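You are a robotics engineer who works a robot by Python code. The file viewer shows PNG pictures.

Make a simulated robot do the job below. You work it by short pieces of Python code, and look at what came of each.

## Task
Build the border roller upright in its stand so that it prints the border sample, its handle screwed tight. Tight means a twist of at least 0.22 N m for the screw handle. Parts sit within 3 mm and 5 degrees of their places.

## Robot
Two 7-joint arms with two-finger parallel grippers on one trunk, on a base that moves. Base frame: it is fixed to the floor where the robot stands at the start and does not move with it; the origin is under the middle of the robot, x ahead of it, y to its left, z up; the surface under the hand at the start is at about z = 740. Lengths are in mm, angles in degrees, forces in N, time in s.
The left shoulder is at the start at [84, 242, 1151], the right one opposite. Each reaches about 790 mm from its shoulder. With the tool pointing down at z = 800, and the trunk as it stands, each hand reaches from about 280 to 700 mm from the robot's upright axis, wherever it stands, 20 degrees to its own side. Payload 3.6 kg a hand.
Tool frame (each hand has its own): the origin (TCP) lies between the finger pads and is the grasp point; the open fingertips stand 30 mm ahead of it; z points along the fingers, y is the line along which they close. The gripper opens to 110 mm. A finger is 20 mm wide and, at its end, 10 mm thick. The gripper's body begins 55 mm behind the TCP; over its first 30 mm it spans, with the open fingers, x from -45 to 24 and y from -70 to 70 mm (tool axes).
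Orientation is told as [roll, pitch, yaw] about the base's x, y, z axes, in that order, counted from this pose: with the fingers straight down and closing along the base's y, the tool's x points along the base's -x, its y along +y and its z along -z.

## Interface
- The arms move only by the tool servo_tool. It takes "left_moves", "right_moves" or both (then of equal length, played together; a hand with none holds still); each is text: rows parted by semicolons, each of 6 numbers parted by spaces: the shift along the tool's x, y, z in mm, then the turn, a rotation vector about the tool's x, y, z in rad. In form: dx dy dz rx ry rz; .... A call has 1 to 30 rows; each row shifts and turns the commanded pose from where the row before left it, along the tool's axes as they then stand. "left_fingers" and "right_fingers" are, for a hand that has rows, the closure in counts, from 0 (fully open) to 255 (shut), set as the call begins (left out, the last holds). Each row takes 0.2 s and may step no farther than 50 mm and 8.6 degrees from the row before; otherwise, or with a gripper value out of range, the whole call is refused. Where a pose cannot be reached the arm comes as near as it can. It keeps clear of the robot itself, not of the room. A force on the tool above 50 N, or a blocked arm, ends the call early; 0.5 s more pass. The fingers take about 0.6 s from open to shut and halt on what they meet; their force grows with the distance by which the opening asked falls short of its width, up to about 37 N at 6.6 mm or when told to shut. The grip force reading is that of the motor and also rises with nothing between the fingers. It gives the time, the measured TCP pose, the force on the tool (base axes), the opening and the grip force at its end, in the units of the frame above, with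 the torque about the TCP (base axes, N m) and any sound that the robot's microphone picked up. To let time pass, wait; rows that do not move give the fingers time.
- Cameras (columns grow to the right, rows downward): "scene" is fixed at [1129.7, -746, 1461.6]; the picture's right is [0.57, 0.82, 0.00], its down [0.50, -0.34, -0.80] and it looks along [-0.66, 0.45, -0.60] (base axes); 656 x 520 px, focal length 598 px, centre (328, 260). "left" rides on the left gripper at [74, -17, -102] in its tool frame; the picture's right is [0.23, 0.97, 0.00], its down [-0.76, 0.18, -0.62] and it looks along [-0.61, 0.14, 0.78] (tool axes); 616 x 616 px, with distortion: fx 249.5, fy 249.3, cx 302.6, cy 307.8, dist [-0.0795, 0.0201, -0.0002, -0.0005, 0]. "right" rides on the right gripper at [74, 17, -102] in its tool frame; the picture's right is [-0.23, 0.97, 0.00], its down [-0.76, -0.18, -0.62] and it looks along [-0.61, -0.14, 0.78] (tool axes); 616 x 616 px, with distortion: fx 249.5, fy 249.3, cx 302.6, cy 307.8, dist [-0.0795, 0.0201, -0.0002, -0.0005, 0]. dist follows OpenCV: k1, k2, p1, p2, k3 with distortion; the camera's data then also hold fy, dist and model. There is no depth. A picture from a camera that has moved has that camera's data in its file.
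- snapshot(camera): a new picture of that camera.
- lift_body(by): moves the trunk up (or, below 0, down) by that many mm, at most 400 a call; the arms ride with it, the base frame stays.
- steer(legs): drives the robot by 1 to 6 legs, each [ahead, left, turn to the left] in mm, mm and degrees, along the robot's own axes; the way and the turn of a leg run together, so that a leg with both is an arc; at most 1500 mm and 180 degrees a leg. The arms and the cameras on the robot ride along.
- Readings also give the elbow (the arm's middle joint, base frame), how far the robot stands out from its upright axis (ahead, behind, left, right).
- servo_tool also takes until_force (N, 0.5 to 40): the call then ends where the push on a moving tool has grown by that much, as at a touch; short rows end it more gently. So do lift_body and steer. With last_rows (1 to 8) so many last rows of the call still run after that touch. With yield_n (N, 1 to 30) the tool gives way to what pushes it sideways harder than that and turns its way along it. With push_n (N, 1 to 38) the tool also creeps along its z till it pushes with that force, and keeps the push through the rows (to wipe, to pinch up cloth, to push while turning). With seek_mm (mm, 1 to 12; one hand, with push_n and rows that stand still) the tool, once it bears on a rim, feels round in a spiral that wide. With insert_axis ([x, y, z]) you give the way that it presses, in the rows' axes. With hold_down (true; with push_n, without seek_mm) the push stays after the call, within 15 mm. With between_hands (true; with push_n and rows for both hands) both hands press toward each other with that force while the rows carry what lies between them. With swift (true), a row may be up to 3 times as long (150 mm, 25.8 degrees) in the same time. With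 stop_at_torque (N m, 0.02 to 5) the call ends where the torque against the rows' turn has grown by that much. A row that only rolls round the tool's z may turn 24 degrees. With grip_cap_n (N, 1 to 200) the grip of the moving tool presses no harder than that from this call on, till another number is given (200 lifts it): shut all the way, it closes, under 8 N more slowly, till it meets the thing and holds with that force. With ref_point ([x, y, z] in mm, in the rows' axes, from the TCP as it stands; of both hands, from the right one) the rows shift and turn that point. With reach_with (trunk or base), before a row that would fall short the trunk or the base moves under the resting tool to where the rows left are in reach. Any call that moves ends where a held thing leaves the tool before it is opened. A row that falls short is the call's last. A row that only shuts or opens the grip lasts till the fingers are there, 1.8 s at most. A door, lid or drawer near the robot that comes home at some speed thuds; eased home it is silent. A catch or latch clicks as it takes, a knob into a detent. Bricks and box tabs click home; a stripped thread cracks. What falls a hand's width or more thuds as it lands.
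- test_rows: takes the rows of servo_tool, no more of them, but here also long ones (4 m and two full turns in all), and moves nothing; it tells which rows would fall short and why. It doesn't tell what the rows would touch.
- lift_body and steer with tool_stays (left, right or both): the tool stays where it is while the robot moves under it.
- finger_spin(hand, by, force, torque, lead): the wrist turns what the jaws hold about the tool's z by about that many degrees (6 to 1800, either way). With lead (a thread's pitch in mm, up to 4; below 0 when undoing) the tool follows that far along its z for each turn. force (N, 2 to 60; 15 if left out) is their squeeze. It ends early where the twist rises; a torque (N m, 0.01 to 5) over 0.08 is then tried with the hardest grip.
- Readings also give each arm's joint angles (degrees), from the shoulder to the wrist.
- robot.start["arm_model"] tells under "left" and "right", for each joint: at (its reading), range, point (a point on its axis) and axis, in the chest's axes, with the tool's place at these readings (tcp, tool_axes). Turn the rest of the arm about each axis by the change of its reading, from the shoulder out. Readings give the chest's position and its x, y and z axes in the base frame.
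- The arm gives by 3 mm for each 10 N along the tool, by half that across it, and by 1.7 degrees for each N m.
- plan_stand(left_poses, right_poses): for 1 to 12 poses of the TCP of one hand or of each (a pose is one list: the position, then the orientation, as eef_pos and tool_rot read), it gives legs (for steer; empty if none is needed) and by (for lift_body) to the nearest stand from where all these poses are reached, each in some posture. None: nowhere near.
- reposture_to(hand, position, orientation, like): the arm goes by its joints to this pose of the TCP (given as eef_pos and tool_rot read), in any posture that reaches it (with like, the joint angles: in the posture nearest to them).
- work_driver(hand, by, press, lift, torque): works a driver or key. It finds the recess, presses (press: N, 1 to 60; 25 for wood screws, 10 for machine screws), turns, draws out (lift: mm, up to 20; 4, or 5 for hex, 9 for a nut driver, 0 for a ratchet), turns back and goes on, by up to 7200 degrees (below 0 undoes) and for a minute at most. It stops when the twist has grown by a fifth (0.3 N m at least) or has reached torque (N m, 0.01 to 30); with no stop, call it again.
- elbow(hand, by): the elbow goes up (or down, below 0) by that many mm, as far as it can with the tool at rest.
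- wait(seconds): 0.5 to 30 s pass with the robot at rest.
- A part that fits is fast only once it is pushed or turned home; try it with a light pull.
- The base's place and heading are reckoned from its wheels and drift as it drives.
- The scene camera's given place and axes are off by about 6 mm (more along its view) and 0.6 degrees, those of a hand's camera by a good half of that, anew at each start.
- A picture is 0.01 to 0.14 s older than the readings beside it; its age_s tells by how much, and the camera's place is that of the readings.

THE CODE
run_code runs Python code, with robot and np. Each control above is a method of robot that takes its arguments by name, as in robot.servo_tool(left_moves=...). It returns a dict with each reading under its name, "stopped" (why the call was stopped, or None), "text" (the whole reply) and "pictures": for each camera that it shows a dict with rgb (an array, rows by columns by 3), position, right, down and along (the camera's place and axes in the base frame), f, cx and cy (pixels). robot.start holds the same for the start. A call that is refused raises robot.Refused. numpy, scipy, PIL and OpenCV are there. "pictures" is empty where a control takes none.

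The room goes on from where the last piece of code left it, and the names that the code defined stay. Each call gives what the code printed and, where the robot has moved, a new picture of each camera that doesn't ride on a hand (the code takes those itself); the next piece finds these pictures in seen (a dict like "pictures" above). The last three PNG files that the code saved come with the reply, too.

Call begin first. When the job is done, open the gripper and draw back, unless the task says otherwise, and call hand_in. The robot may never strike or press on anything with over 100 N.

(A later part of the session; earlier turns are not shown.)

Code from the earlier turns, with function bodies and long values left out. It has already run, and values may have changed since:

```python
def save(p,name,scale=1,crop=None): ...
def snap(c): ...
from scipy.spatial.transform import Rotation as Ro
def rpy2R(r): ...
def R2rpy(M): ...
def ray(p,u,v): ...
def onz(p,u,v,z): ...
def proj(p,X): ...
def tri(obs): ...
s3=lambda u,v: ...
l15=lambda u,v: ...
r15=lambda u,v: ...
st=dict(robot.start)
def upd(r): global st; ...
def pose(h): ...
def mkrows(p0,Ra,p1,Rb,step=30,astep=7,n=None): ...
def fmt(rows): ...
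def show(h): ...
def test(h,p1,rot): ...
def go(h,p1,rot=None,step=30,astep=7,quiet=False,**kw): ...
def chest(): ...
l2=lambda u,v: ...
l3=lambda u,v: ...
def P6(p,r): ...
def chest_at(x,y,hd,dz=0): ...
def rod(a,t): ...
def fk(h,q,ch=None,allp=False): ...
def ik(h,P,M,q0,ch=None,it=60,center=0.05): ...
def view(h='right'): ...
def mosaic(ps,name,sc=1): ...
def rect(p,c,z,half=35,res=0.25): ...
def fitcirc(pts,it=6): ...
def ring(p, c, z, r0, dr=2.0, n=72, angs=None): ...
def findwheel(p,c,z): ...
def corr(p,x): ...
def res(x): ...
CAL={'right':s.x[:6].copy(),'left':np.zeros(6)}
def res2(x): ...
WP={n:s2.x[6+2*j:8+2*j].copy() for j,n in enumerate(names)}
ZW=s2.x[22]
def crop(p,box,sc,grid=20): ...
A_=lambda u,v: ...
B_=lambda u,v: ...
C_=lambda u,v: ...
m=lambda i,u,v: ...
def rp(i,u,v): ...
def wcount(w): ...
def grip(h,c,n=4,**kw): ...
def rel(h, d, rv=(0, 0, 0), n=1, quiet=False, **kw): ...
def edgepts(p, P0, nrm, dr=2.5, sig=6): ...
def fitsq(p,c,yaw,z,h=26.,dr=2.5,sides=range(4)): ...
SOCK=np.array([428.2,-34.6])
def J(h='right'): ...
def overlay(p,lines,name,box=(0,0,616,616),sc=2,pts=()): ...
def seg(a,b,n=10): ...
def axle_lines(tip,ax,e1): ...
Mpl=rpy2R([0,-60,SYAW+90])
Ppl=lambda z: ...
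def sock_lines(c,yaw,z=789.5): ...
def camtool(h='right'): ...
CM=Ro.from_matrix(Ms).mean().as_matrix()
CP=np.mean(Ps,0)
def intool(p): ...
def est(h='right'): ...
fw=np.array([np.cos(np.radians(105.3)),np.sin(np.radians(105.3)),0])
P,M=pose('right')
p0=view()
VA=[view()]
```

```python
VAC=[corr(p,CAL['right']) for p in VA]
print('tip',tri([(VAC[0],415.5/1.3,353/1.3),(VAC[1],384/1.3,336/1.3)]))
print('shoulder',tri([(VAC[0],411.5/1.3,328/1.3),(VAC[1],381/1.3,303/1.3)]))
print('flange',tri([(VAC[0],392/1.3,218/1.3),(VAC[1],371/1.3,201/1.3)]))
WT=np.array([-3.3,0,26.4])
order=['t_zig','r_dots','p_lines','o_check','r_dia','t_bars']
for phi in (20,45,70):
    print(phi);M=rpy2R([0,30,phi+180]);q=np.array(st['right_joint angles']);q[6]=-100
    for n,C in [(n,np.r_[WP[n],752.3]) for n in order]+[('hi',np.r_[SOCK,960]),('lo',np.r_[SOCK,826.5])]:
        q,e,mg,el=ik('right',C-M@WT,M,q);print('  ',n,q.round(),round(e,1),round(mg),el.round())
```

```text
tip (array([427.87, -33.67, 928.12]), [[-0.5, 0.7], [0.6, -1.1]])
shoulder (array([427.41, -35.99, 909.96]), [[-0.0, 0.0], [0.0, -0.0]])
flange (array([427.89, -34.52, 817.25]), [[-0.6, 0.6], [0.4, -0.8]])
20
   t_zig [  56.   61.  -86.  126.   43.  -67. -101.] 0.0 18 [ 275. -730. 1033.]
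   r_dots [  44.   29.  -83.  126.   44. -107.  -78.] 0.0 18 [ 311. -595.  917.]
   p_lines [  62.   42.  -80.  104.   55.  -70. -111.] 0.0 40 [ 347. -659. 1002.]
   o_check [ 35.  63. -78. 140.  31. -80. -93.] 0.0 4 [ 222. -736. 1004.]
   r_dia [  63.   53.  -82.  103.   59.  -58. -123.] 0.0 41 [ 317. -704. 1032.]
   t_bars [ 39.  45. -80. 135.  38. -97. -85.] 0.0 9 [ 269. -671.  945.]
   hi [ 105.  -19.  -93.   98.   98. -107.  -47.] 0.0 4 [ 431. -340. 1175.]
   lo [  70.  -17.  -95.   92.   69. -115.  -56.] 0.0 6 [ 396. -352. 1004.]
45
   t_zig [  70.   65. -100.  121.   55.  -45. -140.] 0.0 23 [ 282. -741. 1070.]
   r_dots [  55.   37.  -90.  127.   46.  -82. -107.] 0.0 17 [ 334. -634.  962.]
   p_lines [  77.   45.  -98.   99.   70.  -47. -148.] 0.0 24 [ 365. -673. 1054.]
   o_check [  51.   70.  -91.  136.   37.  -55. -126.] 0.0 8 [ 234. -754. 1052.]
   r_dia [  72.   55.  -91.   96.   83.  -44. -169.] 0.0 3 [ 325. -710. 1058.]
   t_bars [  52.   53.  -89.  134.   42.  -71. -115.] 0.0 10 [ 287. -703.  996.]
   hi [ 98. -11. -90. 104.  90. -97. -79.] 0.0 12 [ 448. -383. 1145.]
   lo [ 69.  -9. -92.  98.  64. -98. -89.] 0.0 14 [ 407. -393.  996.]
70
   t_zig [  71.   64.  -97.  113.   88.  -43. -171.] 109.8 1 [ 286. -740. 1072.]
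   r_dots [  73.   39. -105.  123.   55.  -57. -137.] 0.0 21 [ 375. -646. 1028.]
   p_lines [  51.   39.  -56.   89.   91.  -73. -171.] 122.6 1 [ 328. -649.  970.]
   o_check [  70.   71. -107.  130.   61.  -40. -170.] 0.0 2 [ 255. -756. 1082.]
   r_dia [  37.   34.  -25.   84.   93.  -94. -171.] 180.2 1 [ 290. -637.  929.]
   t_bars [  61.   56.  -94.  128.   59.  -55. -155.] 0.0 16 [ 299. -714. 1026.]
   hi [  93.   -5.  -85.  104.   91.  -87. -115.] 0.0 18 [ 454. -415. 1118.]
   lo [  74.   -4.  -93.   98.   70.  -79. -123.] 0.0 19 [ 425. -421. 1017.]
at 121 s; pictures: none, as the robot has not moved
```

```python
go('right',[440,-110,1000],[0,-15,90],step=25,right_fingers=wcount(66))
go('right',[490,-350,940],[0,5,150],step=30);J()
def tiltM(phi): return rpy2R([0,30,phi+180])
def truecam(p0):
    # camera placed by the fused pose; everything measured with it is relative to that pose
    P=(p0['P']+(p0['position']-p0['M']@CP))/2;M=p0['M']
    q=dict(p0);q['position']=P+M@CP;q['right'],q['down'],q['along']=(M@CM).T
    q=corr(q,CAL['right']);q['Pf']=P;return q
def above(n,phi=25,h=45):
    M=tiltM(phi);C=np.r_[WP[n],752.3]
    go('right',C-M@WT+[0,0,h],M,step=20);J()
    p=truecam(view());f=findwheel(p,WP[n],ZW);print(n,f,'prior',WP[n])
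    return p,f
p,f=above('t_zig')
a=np.linspace(0,2*np.pi,50)
circ=lambda c,z,r:np.c_[c[0]+r*np.cos(a_),c[1]+r*np.sin(a_),np.full(50,z)]
a_=np.linspace(0,2*np.pi,50)
overlay(p,[circ(f[0],ZW,8.5),circ(f[0],ZW,24)],'A.png',(100,50,520,400),2.5)
```

```text
right t=122.6 pos [439.4, -108.8, 1000.0] rot [0.0, -15.6, 89.9] F [-0.6, 0.0, 0.0] T [0.01, 0.02, 0.0] w 65.8 gf 0.1 stopped None
right t=125.1 pos [490.5, -350.8, 942.0] rot [0.2, 5.0, 150.4] F [-0.3, 0.1, 0.6] T [-0.01, 0.0, 0.03] w 65.8 gf 0.1 stopped None
   q [96.5, 34.8, -89.8, 119.3, 118.7, -112.3, -29.4] elbow [421.7, -626.7, 1137.7]
right t=127.3 pos [482.5, -451.3, 821.1] rot [0.5, 30.0, -155.0] F [0.0, -0.1, 0.4] T [0.03, 0.0, -0.01] w 65.8 gf 0.0 stopped None
   q [63.5, 65.2, -87.0, 131.8, 52.2, -68.7, -107.3] elbow [278.6, -743.2, 1058.0]
t_zig (array([ 491.78, -445.08]), np.float64(8.481337348430499), np.float64(0.08607389024298252), array([ 491.66, -444.87]), np.float64(23.97604496404466), np.float64(0.149323447862108)) prior [ 492.34 -446.2 ]
at 127 s; pictures: scene, A.png
```

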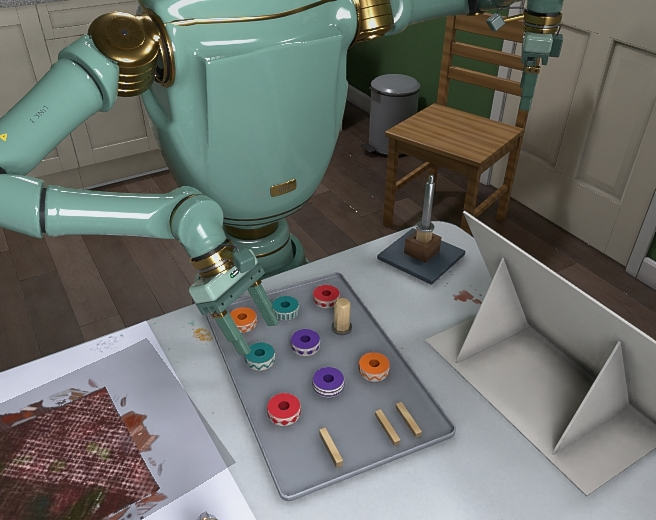

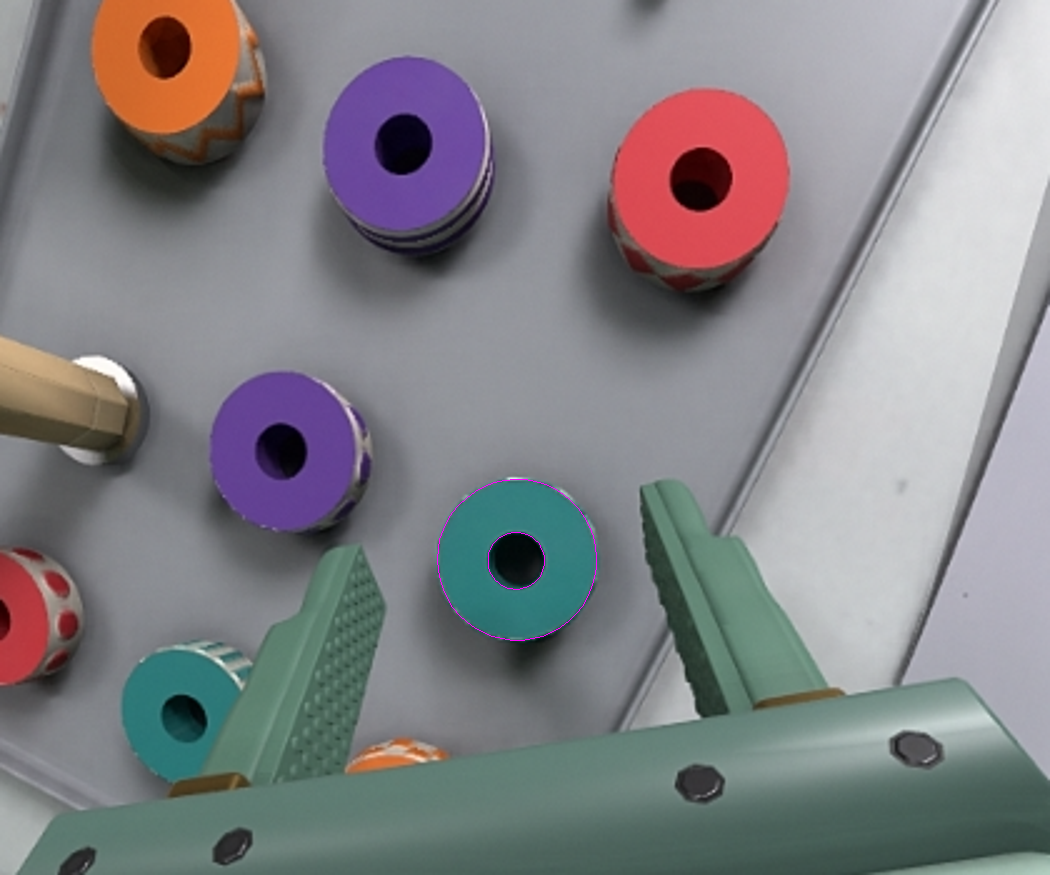

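```python
print('rim',onz(p,100+728/2.5,50+520/2.5,750)[:2]-f[0])
M=tiltM(25);tgt=np.r_[f[0],752.3]-M@WT;d=tgt-p['Pf'];print(tgt,d)
dR=np.degrees(Ro.from_matrix(M@p['M'].T).as_rotvec())
rel('right',d+[0,0,6],dR,n=5,right_fingers=wcount(60))
p=truecam(view());f2=findwheel(p,WP['t_zig'],ZW);print(f2,'wheel in tool',p['M'].T@(np.r_[f2[0],ZW-8]-p['Pf']))
for k in range(8):
    r=rel('right',[0,0,-1.5],n=1)
    if st['right_ft_force'][2]>2.5: break
p=truecam(view());f2=findwheel(p,WP['t_zig'],ZW);print(f2,'wheel in tool',p['M'].T@(np.r_[f2[0],ZW-8]-p['Pf']))
save(p,'A.png',3,(180,180,450,400))
```

```text
rim [ 27.09 -59.76]
[ 482.41 -449.45  776.81] [  0.43   1.39 -43.89]
right t=128.6 pos [483.5, -449.7, 782.9] rot [-0.4, 30.0, -155.1] F [0.2, 0.0, 0.5] T [-0.03, -0.03, 0.02] w 59.7 gf 0.1 stopped None
(array([ 492.1 , -445.59]), np.float64(8.47033390780053), np.float64(0.06320656497943786), array([ 492.06, -445.55]), np.float64(23.97443044307028), np.float64(0.15043124669141167)) wheel in tool [-7.78  0.5  32.19]
right t=129.1 pos [483.6, -450.4, 782.0] rot [-0.4, 30.1, -155.2] F [0.2, 0.6, -0.5] T [-0.01, 0.01, 0.01] w 59.7 gf 0.1 stopped None
right t=129.8 pos [483.3, -450.8, 780.6] rot [-0.4, 30.1, -155.2] F [0.4, -0.8, -0.3] T [0.0, -0.01, -0.01] w 59.7 gf 0.1 stopped None
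right t=130.2 pos [483.0, -449.5, 778.6] rot [-0.3, 30.1, -155.2] F [-0.7, -0.4, 0.3] T [0.01, 0.0, 0.0] w 59.7 gf 0.0 stopped None
right t=130.7 pos [483.3, -448.4, 778.5] rot [-0.4, 30.0, -155.1] F [-0.5, -0.2, 0.0] T [0.01, 0.01, -0.01] w 59.7 gf 0.0 stopped None
right t=131.2 pos [482.4, -451.0, 776.8] rot [-0.4, 30.0, -155.4] F [-0.4, -0.3, -0.3] T [0.04, 0.0, -0.01] w 59.7 gf 0.0 stopped None
right t=131.7 pos [483.5, -450.0, 774.7] rot [-0.4, 30.0, -155.2] F [0.3, -0.6, 1.2] T [-0.03, -0.05, 0.01] w 59.7 gf 0.0 stopped None
right t=131.9 pos [483.5, -450.0, 774.7] rot [-0.3, 30.0, -155.2] F [-1.5, -0.9, 4.1] T [-0.12, -0.06, -0.05] w 59.7 gf 0.0 stopped None
(array([ 492.78, -445.91]), np.float64(8.47005074741912), np.float64(0.05248312686177177), array([ 492.73, -445.95]), np.float64(23.97655283978743), np.float64(0.15748238363985625)) wheel in tool [-2.85  0.12 24.63]
at 132 s; pictures: scene, A.png
```

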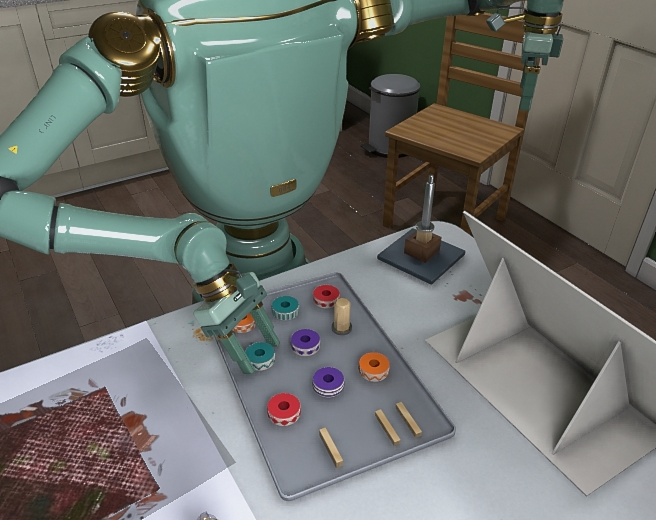

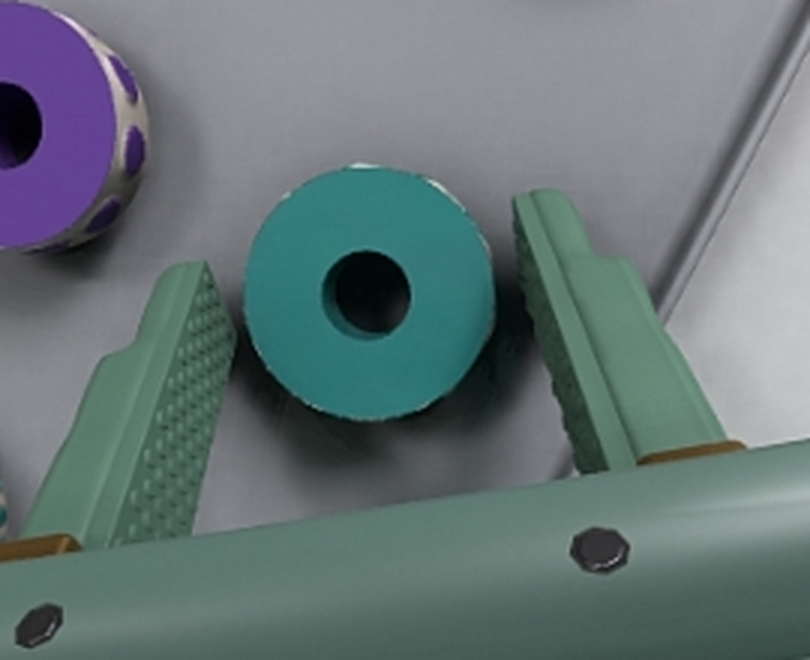

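```python
rel('right',[0,0,2.8],n=1)
def closeon():
    grip('right',wcount(54),n=1)
    grip('right',255,n=4,grip_cap_n=15)
    grip('right',255,n=2,grip_cap_n=200)
def virt(p0,M=None):
    # picture whose frame is base-aligned with the TCP at the origin (tool orientation M)
    M=p0['M'] if M is None else M
    q=dict(p0);q['position']=M@CP;q['right'],q['down'],q['along']=(M@CM).T
    return corr(q,CAL['right'])
def held(p0,M):
    # wheel's top centre relative to the TCP, base-aligned axes, height from its apparent size
    q=virt(p0,M);c=M@WT;z=c[2]+8;c=c[:2]
    for k in range(3):
        f=findwheel(q,c,z);c=f[0];cz=q['position'][2]
        rr=f[4]/23.98
        z2=cz+(z-cz)/rr;c=q['position'][:2]+(c-q['position'][:2])/rr;z=z2
    return np.r_[c,z],f,q
closeon()
pg=view();Mg=pg['M'].copy();h1,f,q=held(pg,Mg);print('held',h1,f[1],f[2],f[5],Mg.T@h1)
rel('right',[0,0,50],n=5)
p0=view();h2,f,q=held(p0,Mg);print('held',h2,f[1],f[2],f[5])
overlay(q,[circ(h2,h2[2],8.5),circ(h2,h2[2],24)],'A.png',(180,180,450,400),3)
```

```text
right t=132.4 pos [483.7, -449.9, 775.0] rot [-0.4, 29.9, -155.2] F [0.2, 0.1, 0.3] T [0.03, -0.01, -0.01] w 59.7 gf 0.0 stopped None
right t=133.0 pos [484.4, -450.6, 775.5] rot [-0.4, 29.9, -155.2] F [-0.2, -0.8, -0.1] T [-0.03, -0.01, -0.01] w 53.9 gf 0.2 stopped None
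right t=134.4 pos [484.3, -450.3, 774.8] rot [-0.4, 29.9, -155.2] F [0.2, -0.2, 1.1] T [0.0, -0.02, -0.04] w 48.5 gf 14.4 stopped None
right t=134.9 pos [484.0, -450.6, 774.7] rot [-0.4, 30.2, -155.1] F [1.1, 1.0, 1.3] T [0.01, -0.05, 0.01] w 47.9 gf 36.0 stopped None
held [  8.62   4.49 -15.21] 8.45849755065981 0.05257751469194071 0.14607334697020388 [ 0.74 -0.32 18.04]
right t=136.3 pos [483.7, -448.9, 826.1] rot [-0.3, 30.0, -155.1] F [-0.8, 0.1, -0.4] T [0.04, 0.02, 0.0] w 47.8 gf 35.1 stopped None
held [  7.44  43.65 -16.1 ] 8.587752696115459 0.9456583232943205 0.9516877988396039
at 136 s; pictures: scene, A.png
```

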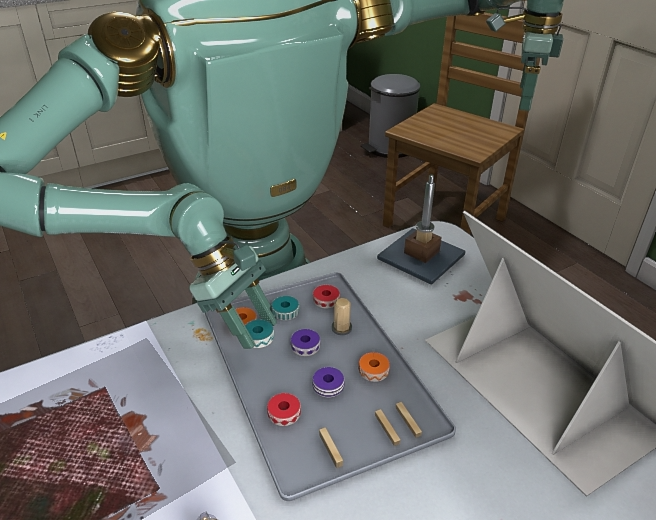

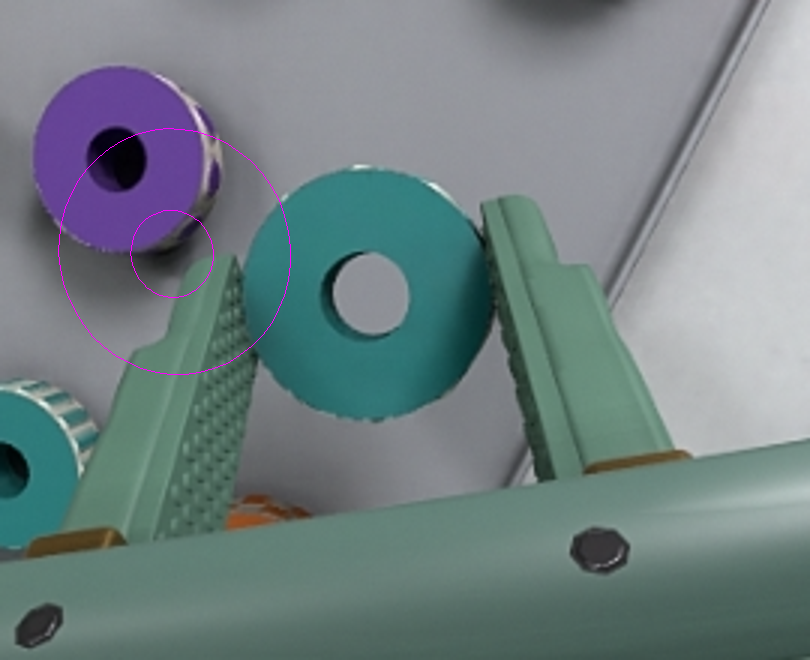

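```python
def held2(p0,M,hT):
    q=virt(p0,M);c=M@hT;z=c[2];c=c[:2]
    for k in range(3):
        c,r,fr,sd=fitcirc(ring(q,c,z,24,1.8));cz=q['position'][2];rr=r/23.98
        z2=cz+(z-cz)/rr;c=q['position'][:2]+(c-q['position'][:2])/rr;z=z2
    return M.T@np.r_[c,z],sd,q
hT=Mg.T@h1
print(held2(pg,Mg,hT)[:2],held2(p0,Mg,hT)[:2])
AX=np.array([428.0,-34.8])
def placeM(Mg,phi=70):
    y=R2rpy(Mg)[2];return Ro.from_euler('z',phi+180-y,degrees=True).as_matrix()@Mg
Mp=placeM(Mg)
P,M=pose('right')
go('right',[470,-380,930],tiltM(40),step=25);J()
go('right',[430,-150,1000],Mp,step=25);J()
go('right',np.r_[AX,960]-Mp@hT,Mp,step=15);J()
p0=view();p=truecam(p0);print(held2(p0,Mp,hT)[:2])
hc=p['Pf']+p['M']@hT;print('wheel top',hc)
overlay(p,[circ(AX,928.5,4),circ(AX,911,8),circ(hc,hc[2],8.5),circ(hc,hc[2]-16,8.5)],'A.png',(255,230,355,330),9)
save(p,'B.png',1.5)
```

```text
(array([ 0.64, -0.32, 18.  ]), np.float64(0.13695584673621983)) (array([ 0.62, -0.25, 18.18]), np.float64(0.17398510943256107))
right t=138.0 pos [468.4, -379.1, 929.5] rot [0.1, 29.9, -139.8] F [-0.8, 0.2, 0.9] T [-0.01, -0.02, -0.02] w 47.8 gf 35.3 stopped None
   q [79.6, 58.3, -81.8, 140.9, 79.4, -83.1, -111.8] elbow [325.2, -720.9, 1090.6]
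right t=140.4 pos [431.3, -151.3, 1001.8] rot [-0.8, 30.2, -110.3] F [-0.4, 0.1, -0.2] T [0.0, -0.02, -0.01] w 47.8 gf 35.5 stopped None
   q [93.3, 14.4, -81.3, 122.2, 96.5, -89.1, -115.8] elbow [456.7, -515.9, 1119.8]
right t=142.4 pos [426.3, -43.0, 973.6] rot [-0.2, 30.3, -110.1] F [0.5, 0.1, 0.0] T [0.0, -0.01, -0.02] w 47.8 gf 35.5 stopped None
   q [90.3, -5.0, -84.9, 103.6, 88.9, -87.8, -115.4] elbow [451.6, -416.4, 1102.6]
(array([ 0.65, -0.38, 18.4 ]), np.float64(0.1668195040165178))
wheel top [428.93 -33.34 959.06]
at 142 s; pictures: scene, A.png, B.png
```

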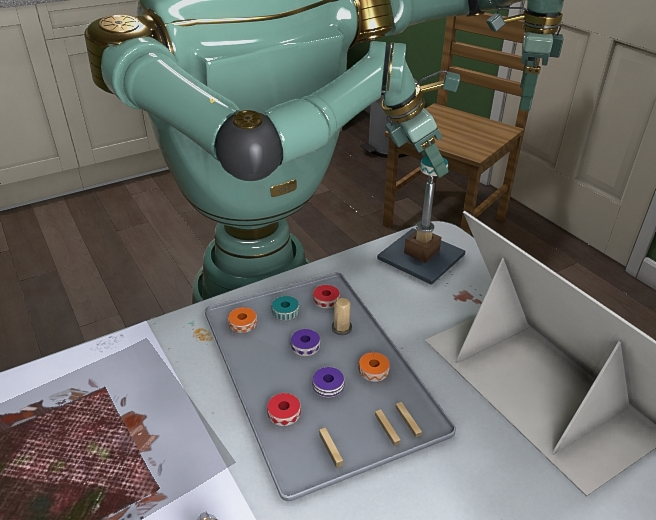

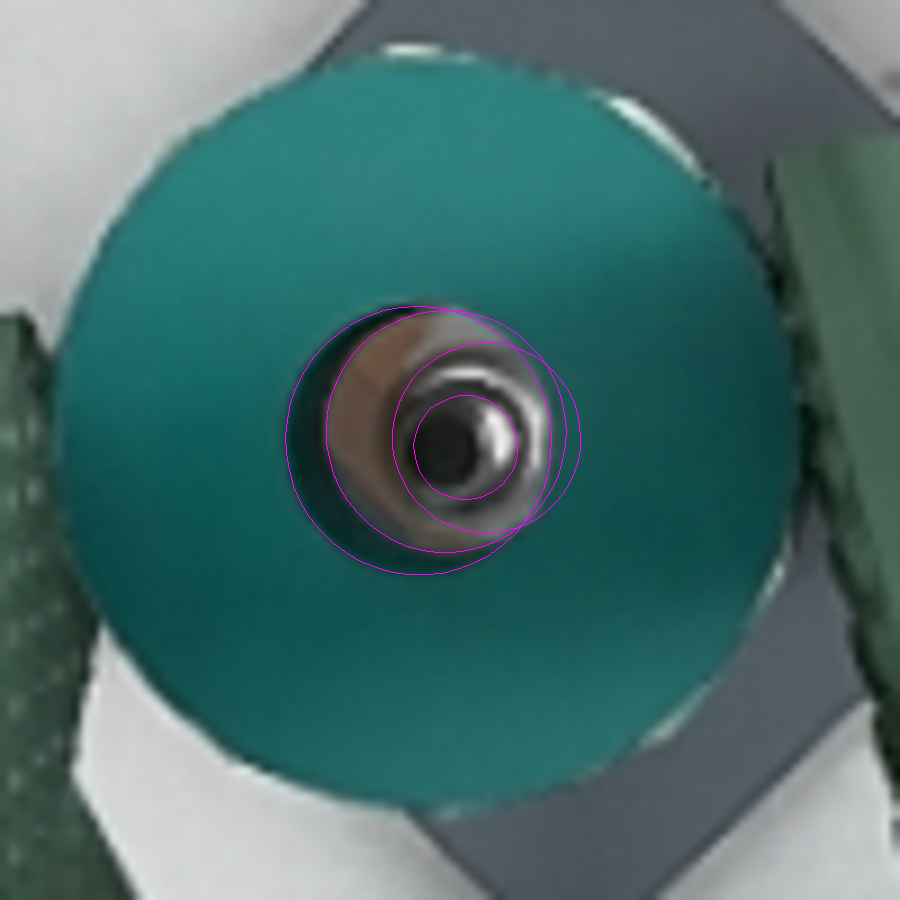

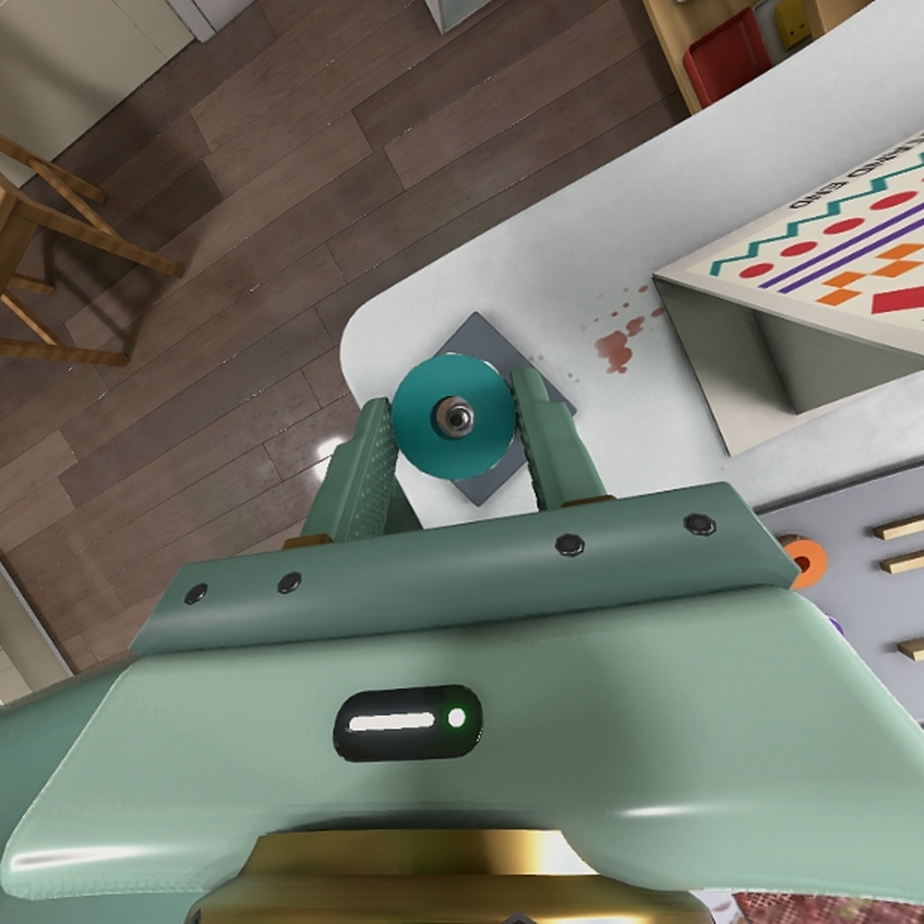

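```python
X=onz(p,255+462/9-.5,230+441/9-.5,928.5);d=X[:2]-hc[:2];print(X,d)
rel('right',[d[0],d[1],0],n=1)
rel('right',[0,0,-26],n=6,until_force=4)
def look(name='A.png'):
    p0=view();p=truecam(p0);hc=p['Pf']+p['M']@hT;print('wheel top',hc)
    overlay(p,[circ(hc,928.5,4),circ(hc,911,8),circ(hc,hc[2],8.5)],name,(272,250,332,310),14)
    return p,hc
p,hc=look()
```

```text
[428.03 -34.22 928.5 ] [-0.9  -0.88]
right t=143.0 pos [425.6, -45.2, 974.6] rot [-0.2, 30.3, -110.1] F [-0.7, -0.4, -2.0] T [0.0, 0.0, 0.0] w 47.8 gf 35.3 stopped None
right t=144.5 pos [424.0, -44.4, 948.3] rot [-0.2, 30.3, -110.1] F [0.9, -0.8, -0.4] T [0.0, 0.01, 0.03] w 47.8 gf 35.5 stopped None
wheel top [427.98 -34.49 933.16]
at 145 s; pictures: scene, A.png
```

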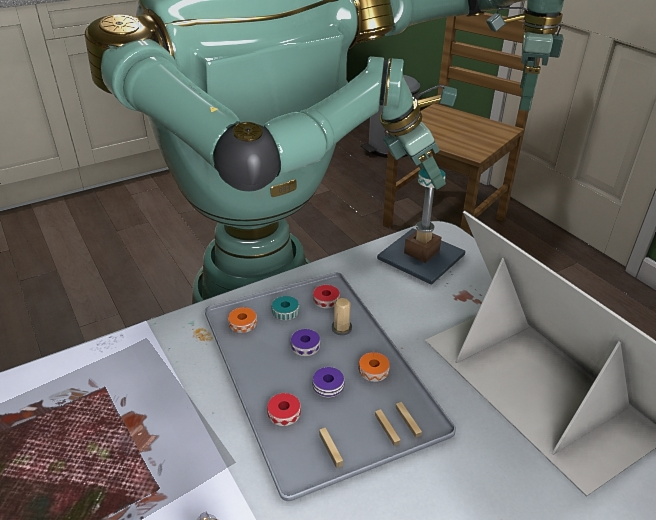

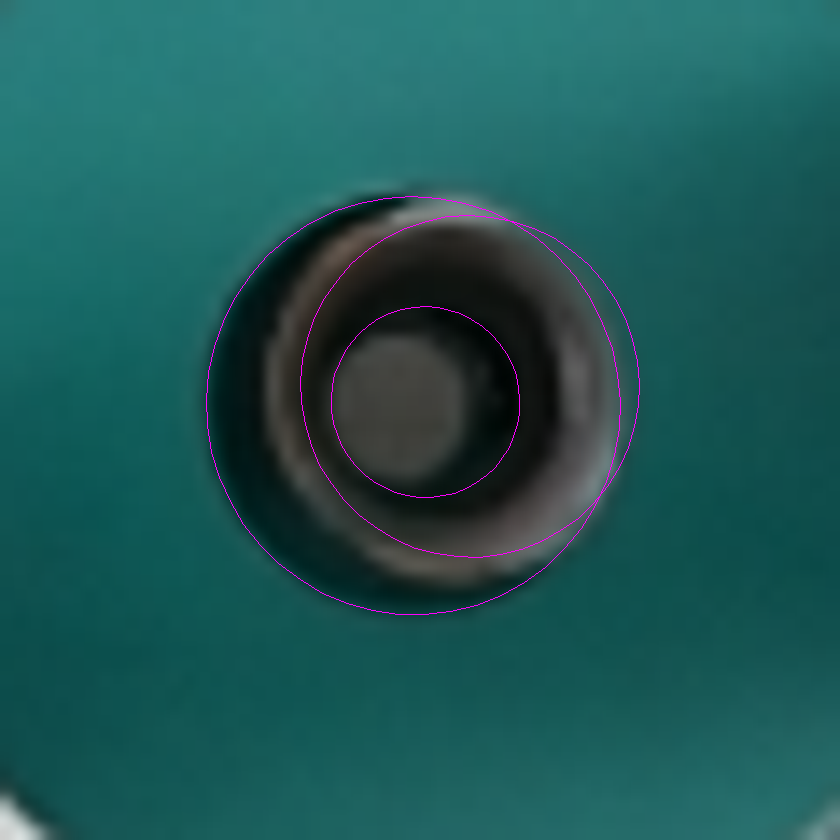

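```python
X=onz(p,272+401/14-.5,250+406/14-.5,928.5);d=X[:2]-hc[:2];print(X,d)
rel('right',[d[0],d[1],0],n=1)
for k in range(6):
    r=rel('right',[0,0,-4],n=2,until_force=6)
    if r['stopped'] or st['right_ft_force'][2]>3: break
p,hc=look()
```

```text
[427.02 -34.09 928.5 ] [-0.96  0.4 ]
right t=144.8 pos [424.0, -44.5, 948.3] rot [-0.2, 30.3, -110.1] F [-0.3, 1.2, -0.1] T [0.0, 0.02, -0.03] w 47.8 gf 34.9 stopped None
right t=145.6 pos [425.3, -44.8, 944.4] rot [-0.2, 30.3, -110.1] F [0.4, 0.1, -0.7] T [0.01, -0.02, 0.02] w 47.8 gf 35.2 stopped None
right t=146.5 pos [425.5, -43.1, 940.5] rot [-0.2, 30.3, -110.1] F [-0.9, -0.5, -0.5] T [0.03, 0.0, 0.03] w 47.8 gf 35.4 stopped None
right t=147.4 pos [424.9, -45.7, 937.1] rot [-0.2, 30.3, -110.1] F [0.6, 0.0, -0.1] T [0.0, 0.02, -0.01] w 47.8 gf 35.6 stopped None
right t=148.3 pos [424.9, -46.1, 933.8] rot [-0.2, 30.3, -110.1] F [-0.6, -0.1, -0.3] T [0.04, 0.01, -0.02] w 47.8 gf 35.4 stopped None
right t=149.2 pos [426.4, -44.7, 929.0] rot [-0.2, 30.3, -110.1] F [0.3, 0.3, -0.5] T [-0.03, -0.01, 0.0] w 47.8 gf 35.8 stopped None
right t=150.0 pos [424.7, -43.8, 926.4] rot [-0.2, 30.3, -110.1] F [-0.6, 0.1, 0.0] T [-0.01, -0.01, 0.0] w 47.8 gf 35.6 stopped None
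wheel top [427.28 -34.24 910.61]
at 150 s; pictures: scene, A.png
```

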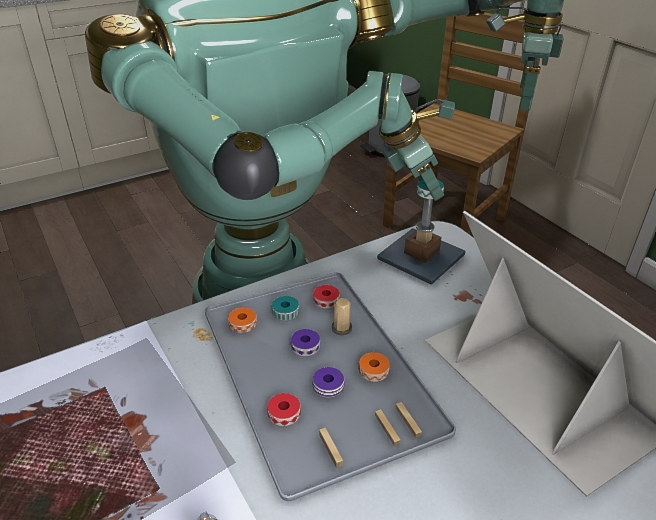

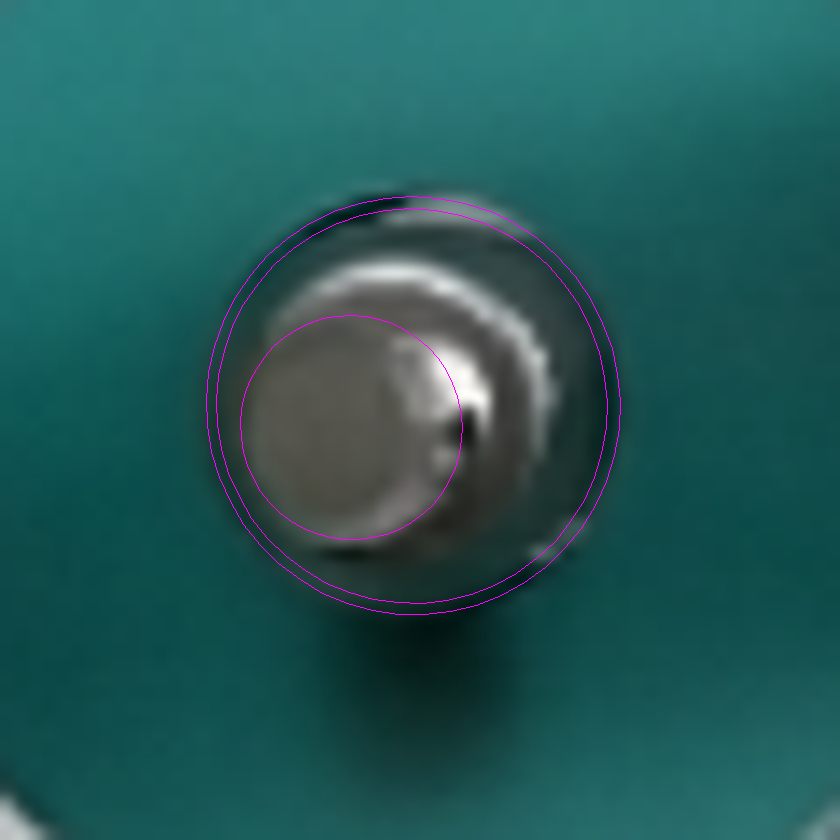

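```python
def wtop():
    P,M=pose('right');return (P+M@hT)[2]
def slide(ztop,stepmax=12):
    for k in range(20):
        rem=wtop()-ztop
        if rem<1.5: break
        F=np.array(st['right_ft_force']);lat=np.where(np.abs(F[:2])>1.8,F[:2]*0.12,0)
        dz=min(stepmax,rem)
        r=rel('right',[lat[0],lat[1],-dz],n=max(1,int(np.ceil(dz/4))),until_force=6)
        if r['stopped'] or st['right_ft_force'][2]>4: return False
    return True
ok=slide(860);p0=view();save(p0,'A.png',3,(180,180,450,420))
if ok: ok=slide(837)
p0=view();save(p0,'B.png',3,(180,180,450,420));print(wtop());J()
```

```text
right t=151.1 pos [425.1, -43.7, 914.2] rot [-0.2, 30.3, -110.1] F [-0.3, 0.1, -1.1] T [-0.01, -0.07, 0.0] w 47.8 gf 35.4 stopped None
right t=152.1 pos [425.4, -45.1, 902.0] rot [-0.2, 30.3, -110.1] F [-0.3, 0.2, -0.3] T [0.0, 0.0, 0.01] w 47.8 gf 35.9 stopped None
right t=153.2 pos [424.5, -44.6, 890.1] rot [-0.2, 30.3, -110.1] F [1.1, 0.4, 0.1] T [-0.02, 0.02, -0.02] w 47.8 gf 35.2 stopped None
right t=154.5 pos [424.8, -43.4, 877.1] rot [-0.2, 30.3, -110.1] F [-1.3, 0.1, 0.3] T [0.03, 0.01, -0.02] w 47.8 gf 35.9 stopped None
right t=155.0 pos [424.6, -45.2, 875.4] rot [-0.2, 30.3, -110.1] F [-0.5, 0.2, 0.3] T [0.0, -0.02, 0.03] w 47.8 gf 35.8 stopped None
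right t=156.0 pos [423.6, -43.0, 862.3] rot [-0.2, 30.3, -110.1] F [0.3, 0.2, 0.4] T [0.01, 0.0, 0.0] w 47.8 gf 35.5 stopped None
right t=157.0 pos [425.3, -45.6, 852.3] rot [-0.2, 30.3, -110.1] F [-0.5, 0.3, -1.0] T [0.01, 0.01, 0.03] w 47.8 gf 34.9 stopped None
837.1016817952643
   q [75.8, -3.7, -94.2, 98.4, 70.2, -77.6, -121.9] elbow [425.8, -423.0, 1021.6]
at 157 s; pictures: scene, A.png, B.png
```

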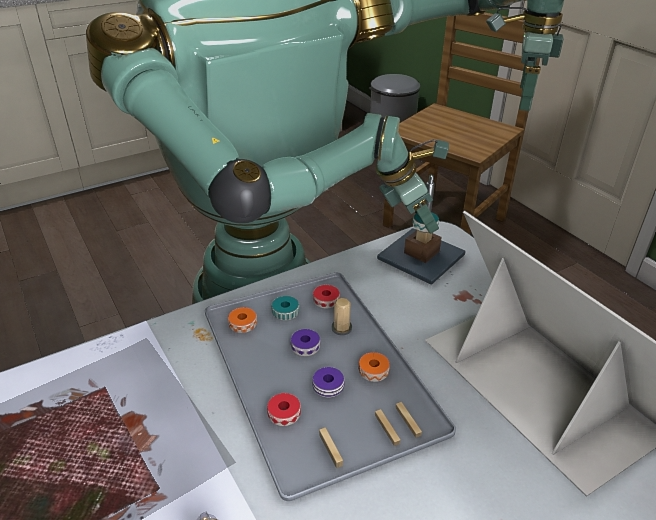

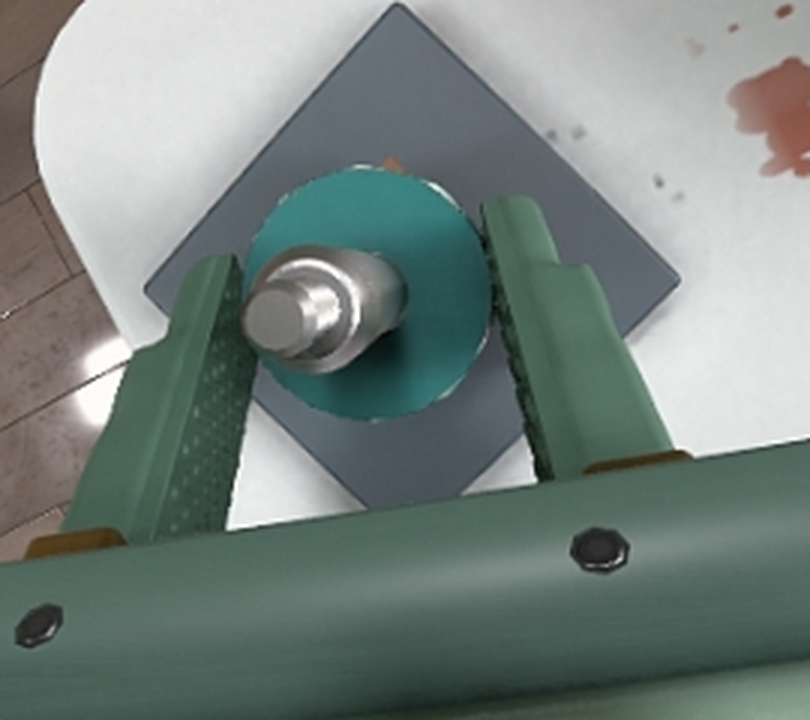

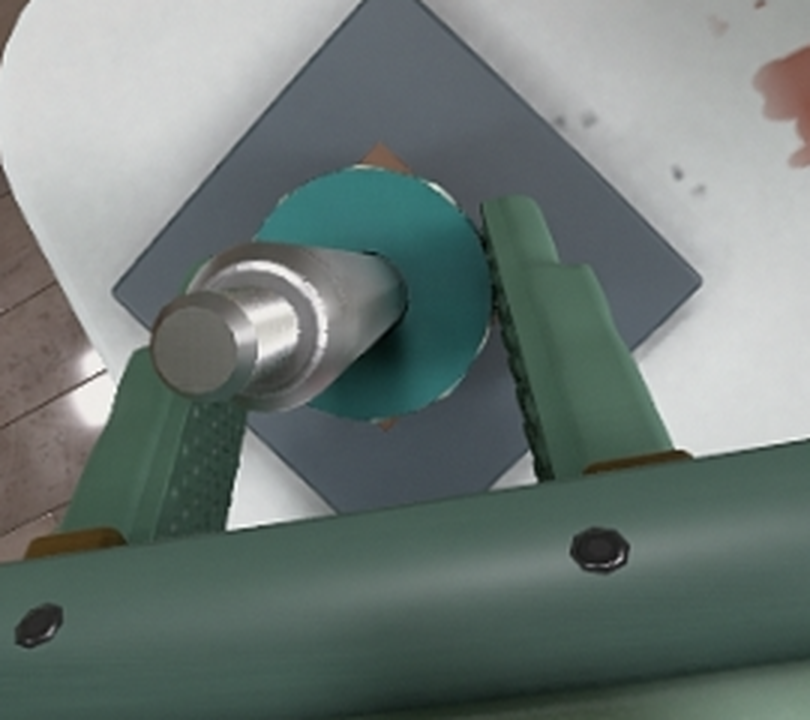

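```python
def seat():
    for k in range(10):
        r=rel('right',[0,0,-1.5],n=1,quiet=True)
        if st['right_ft_force'][2]>2.5: break
    show('right');z=wtop();print('seated wheel top',z,'steps',k+1)
    rel('right',[0,0,0.8],n=1,quiet=True)
    return z
def release():
    grip('right',wcount(66),n=2)
    P,M=pose('right');rel('right',[0,0,985-P[2]],n=int(np.ceil((985-P[2])/20)))
ZS=[seat()];release()
p0=view();save(p0,'A.png',3,(180,180,450,420))
def totray(n,phi=25):
    go('right',[440,-200,980],tiltM(55),step=30,quiet=True)
    C=np.r_[WP[n],752.3];M=tiltM(phi);P=C-M@WT
    go('right',[P[0],P[1],900],M,step=30,quiet=True)
    return above(n,phi)
p,f=totray('r_dots')
overlay(p,[circ(f[0],ZW,8.5),circ(f[0],ZW,24)],'B.png',(100,50,520,400),2.2)
```

```text
right t=158.0 pos [424.0, -45.7, 850.2] rot [-0.2, 30.4, -110.0] F [1.2, 0.1, 2.7] T [0.0, -0.04, 0.02] w 47.8 gf 35.4 stopped None
seated wheel top 835.0187002447733 steps 2
right t=159.1 pos [424.6, -45.3, 850.8] rot [-0.3, 30.4, -110.0] F [0.0, 0.1, 0.4] T [-0.01, -0.01, 0.0] w 65.7 gf 0.1 stopped None
right t=160.9 pos [424.2, -45.3, 985.5] rot [-0.3, 30.4, -110.0] F [-0.3, -0.7, 0.8] T [0.0, 0.01, 0.02] w 65.7 gf 0.1 stopped None
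right t=165.1 pos [421.3, -273.4, 821.6] rot [0.5, 30.1, -154.9] F [-0.4, 0.6, -0.1] T [0.01, -0.01, -0.03] w 65.7 gf 0.0 stopped None
   q [75.9, 27.4, -106.8, 132.4, 56.1, -100.6, -61.3] elbow [410.1, -591.7, 1026.7]
r_dots (array([ 429.48, -269.76]), np.float64(8.4512283908363), np.float64(0.08845627386782953), array([ 429.49, -269.7 ]), np.float64(23.94562206478051), np.float64(0.151311287279981)) prior [ 429.54 -271.12]
at 165 s; pictures: scene, A.png, B.png
```

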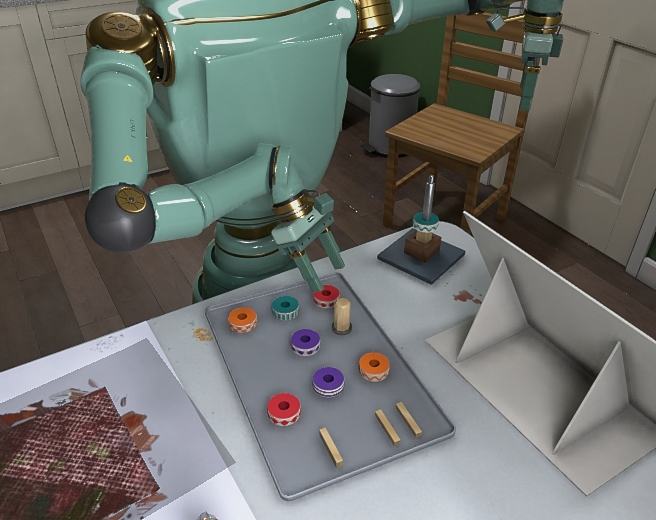

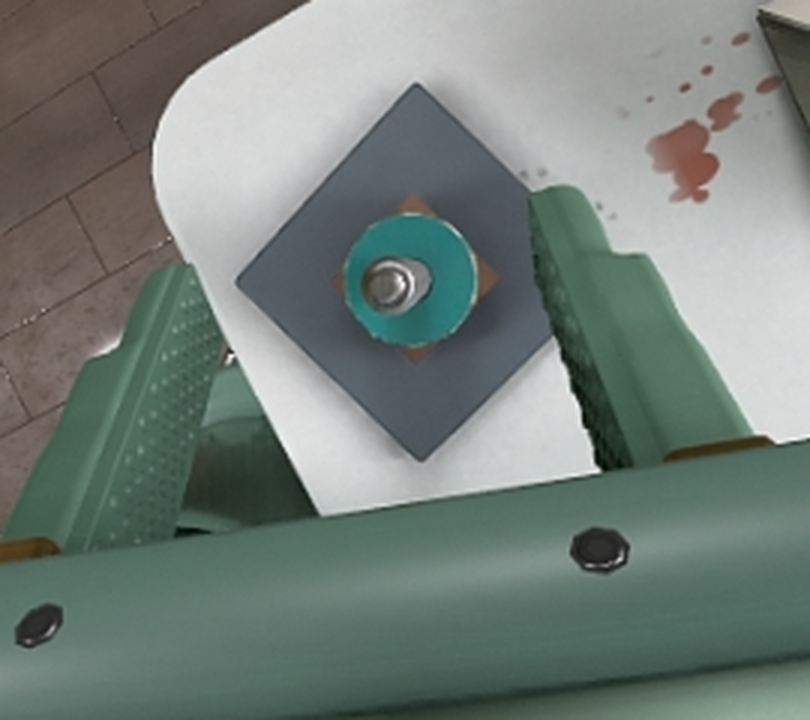

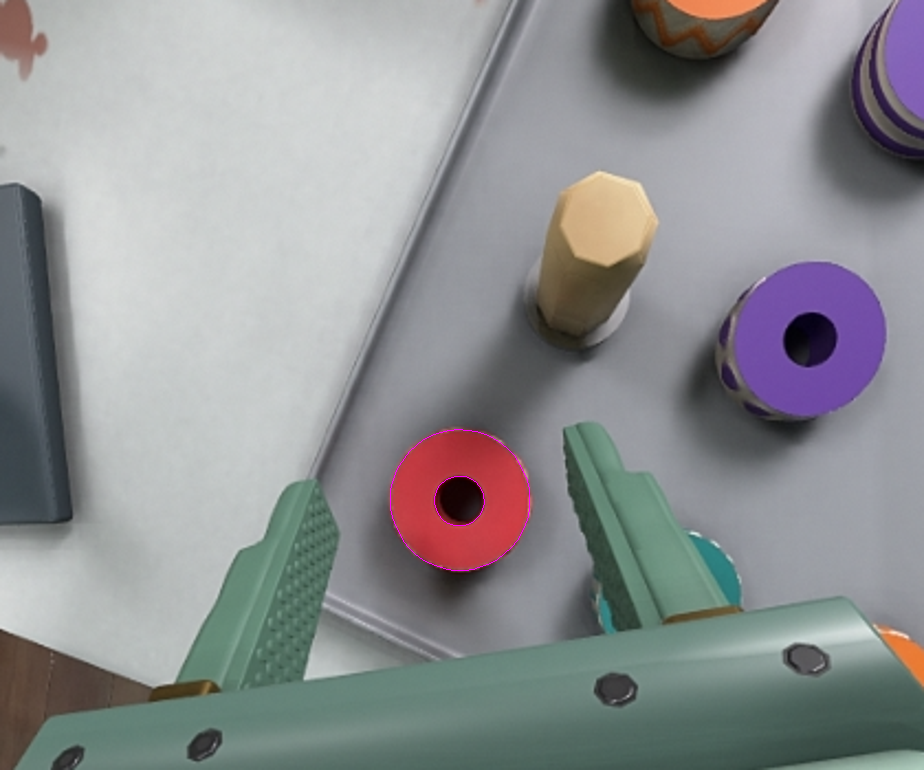

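```python
def pick(n,p,f,phi=25):
    global hT,Mg
    M=tiltM(phi);tgt=np.r_[f[0],752.3]-M@WT;d=tgt-p['Pf']
    dR=np.degrees(Ro.from_matrix(M@p['M'].T).as_rotvec())
    rel('right',d+[0,0,20],dR,n=3,right_fingers=wcount(57))
    p=truecam(view());f2=findwheel(p,f[0],ZW);d=np.r_[f2[0],752.3]-M@WT-p['Pf'];print('second',d)
    r=rel('right',d+[0,0,-0.5],n=5,until_force=5)
    if r['stopped']: return False
    closeon()
    pg=view();Mg=pg['M'].copy();h1,f,q=held(pg,Mg);hT=Mg.T@h1;print('held',hT,f[2],f[5])
    rel('right',[0,0,70],n=5)
    p0=view();h,sd,q=held2(p0,Mg,hT);print('after lift',h,sd)
    return np.linalg.norm(h-hT)<1.5
def carry(ztop=962):
    global Mp
    Mp=placeM(Mg);P,M=pose('right')
    go('right',[P[0],P[1],930],None,step=25,quiet=True)
    go('right',[440,-170,1000],Mp,step=25,quiet=True)
    go('right',np.r_[AX,ztop]-Mp@hT,Mp,step=15);J()
    p0=view();p=truecam(p0);print(held2(p0,Mp,hT)[:2])
    hc=p['Pf']+p['M']@hT;print('wheel top',hc)
    overlay(p,[circ(hc,928.5,4),circ(hc,911,8),circ(hc,hc[2],8.5)],'A.png',(272,250,332,310),14)
    return p,hc
AX=np.array([427.4,-34.5])
if pick('r_dots',p,f): p,hc=carry()
```

```text
right t=166.1 pos [419.7, -275.6, 796.5] rot [-0.1, 29.7, -155.1] F [0.9, 0.8, -0.2] T [0.01, 0.0, -0.03] w 56.9 gf 0.1 stopped None
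second [  0.59   0.71 -20.2 ]
right t=167.5 pos [420.6, -276.0, 777.7] rot [-0.1, 29.7, -155.1] F [-0.9, -0.5, -0.7] T [0.01, -0.01, -0.01] w 56.9 gf 0.0 stopped None
right t=168.4 pos [419.5, -273.9, 777.7] rot [-0.1, 29.6, -155.2] F [0.0, 0.9, -0.3] T [0.02, 0.03, 0.03] w 54.2 gf 0.0 stopped None
right t=169.8 pos [419.5, -276.3, 777.2] rot [-0.1, 29.6, -155.2] F [-1.1, -0.1, 1.1] T [-0.02, -0.02, 0.02] w 49.0 gf 14.3 stopped None
right t=170.3 pos [419.5, -276.3, 777.2] rot [-0.1, 29.6, -155.2] F [-1.0, -1.3, 1.3] T [0.0, 0.02, 0.03] w 48.5 gf 35.4 stopped None
held [ 0.54 -0.31 20.72] 0.05644982200736901 0.10784952702974261
right t=171.7 pos [418.9, -275.2, 846.1] rot [-0.2, 29.5, -155.2] F [-0.7, -1.5, -0.4] T [-0.01, 0.01, 0.0] w 48.5 gf 35.7 stopped None
after lift [ 0.38 -0.32 20.99] 0.134400772591711
right t=177.0 pos [423.3, -44.2, 980.4] rot [-0.1, 29.6, -109.8] F [0.0, 0.7, -0.2] T [0.02, 0.0, -0.02] w 48.5 gf 35.5 stopped None
   q [90.7, -5.5, -84.4, 103.7, 90.2, -89.4, -114.6] elbow [451.9, -414.5, 1104.4]
(array([ 0.48, -0.24, 20.84]), np.float64(0.094089609013177))
wheel top [426.78 -33.16 962.63]
at 177 s; pictures: scene, A.png
```

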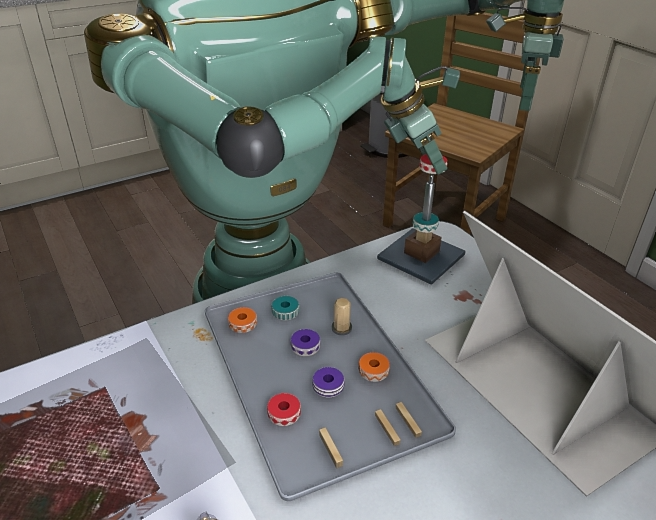

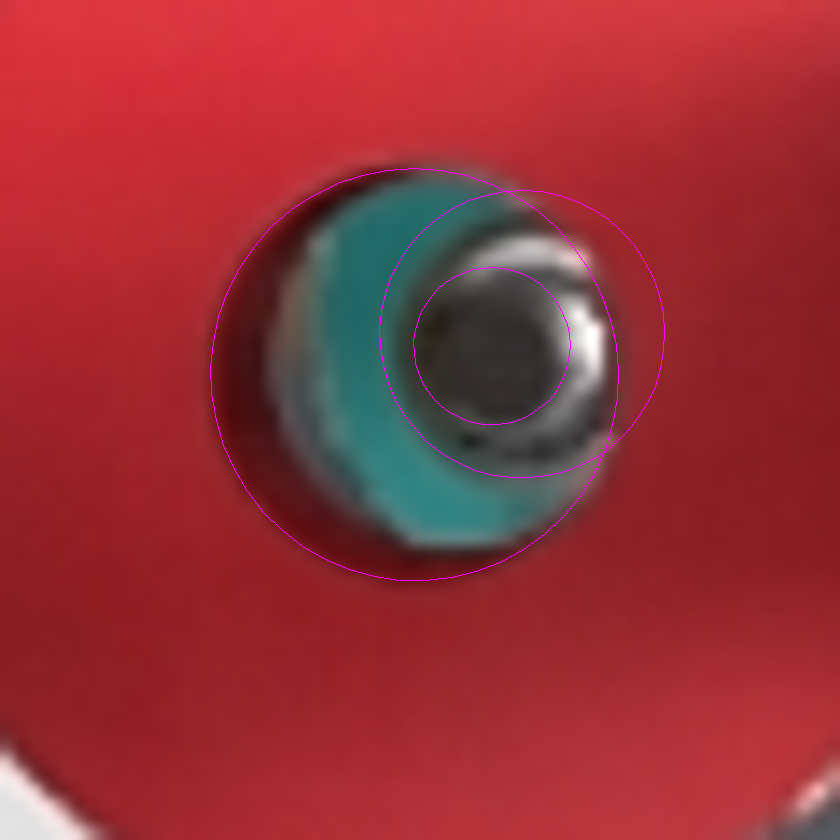

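```python
def corr_to(u,v,dz=0):
    X=onz(p,272+u/14-.5,250+v/14-.5,928.5);d=X[:2]-hc[:2];print(X,d)
    rel('right',[d[0],d[1],0],n=1,quiet=True)
    if dz: rel('right',[0,0,dz],n=6,until_force=4)
corr_to(513,351,-29)
p,hc=look()
```

```text
[427.6  -33.91 928.5 ] [ 0.82 -0.75]
right t=179.5 pos [425.9, -43.9, 951.3] rot [-0.2, 29.6, -109.9] F [0.1, -0.4, -1.0] T [-0.02, -0.01, 0.0] w 48.5 gf 35.9 stopped None
wheel top [429.17 -33.81 933.34]
at 180 s; pictures: scene, A.png
```

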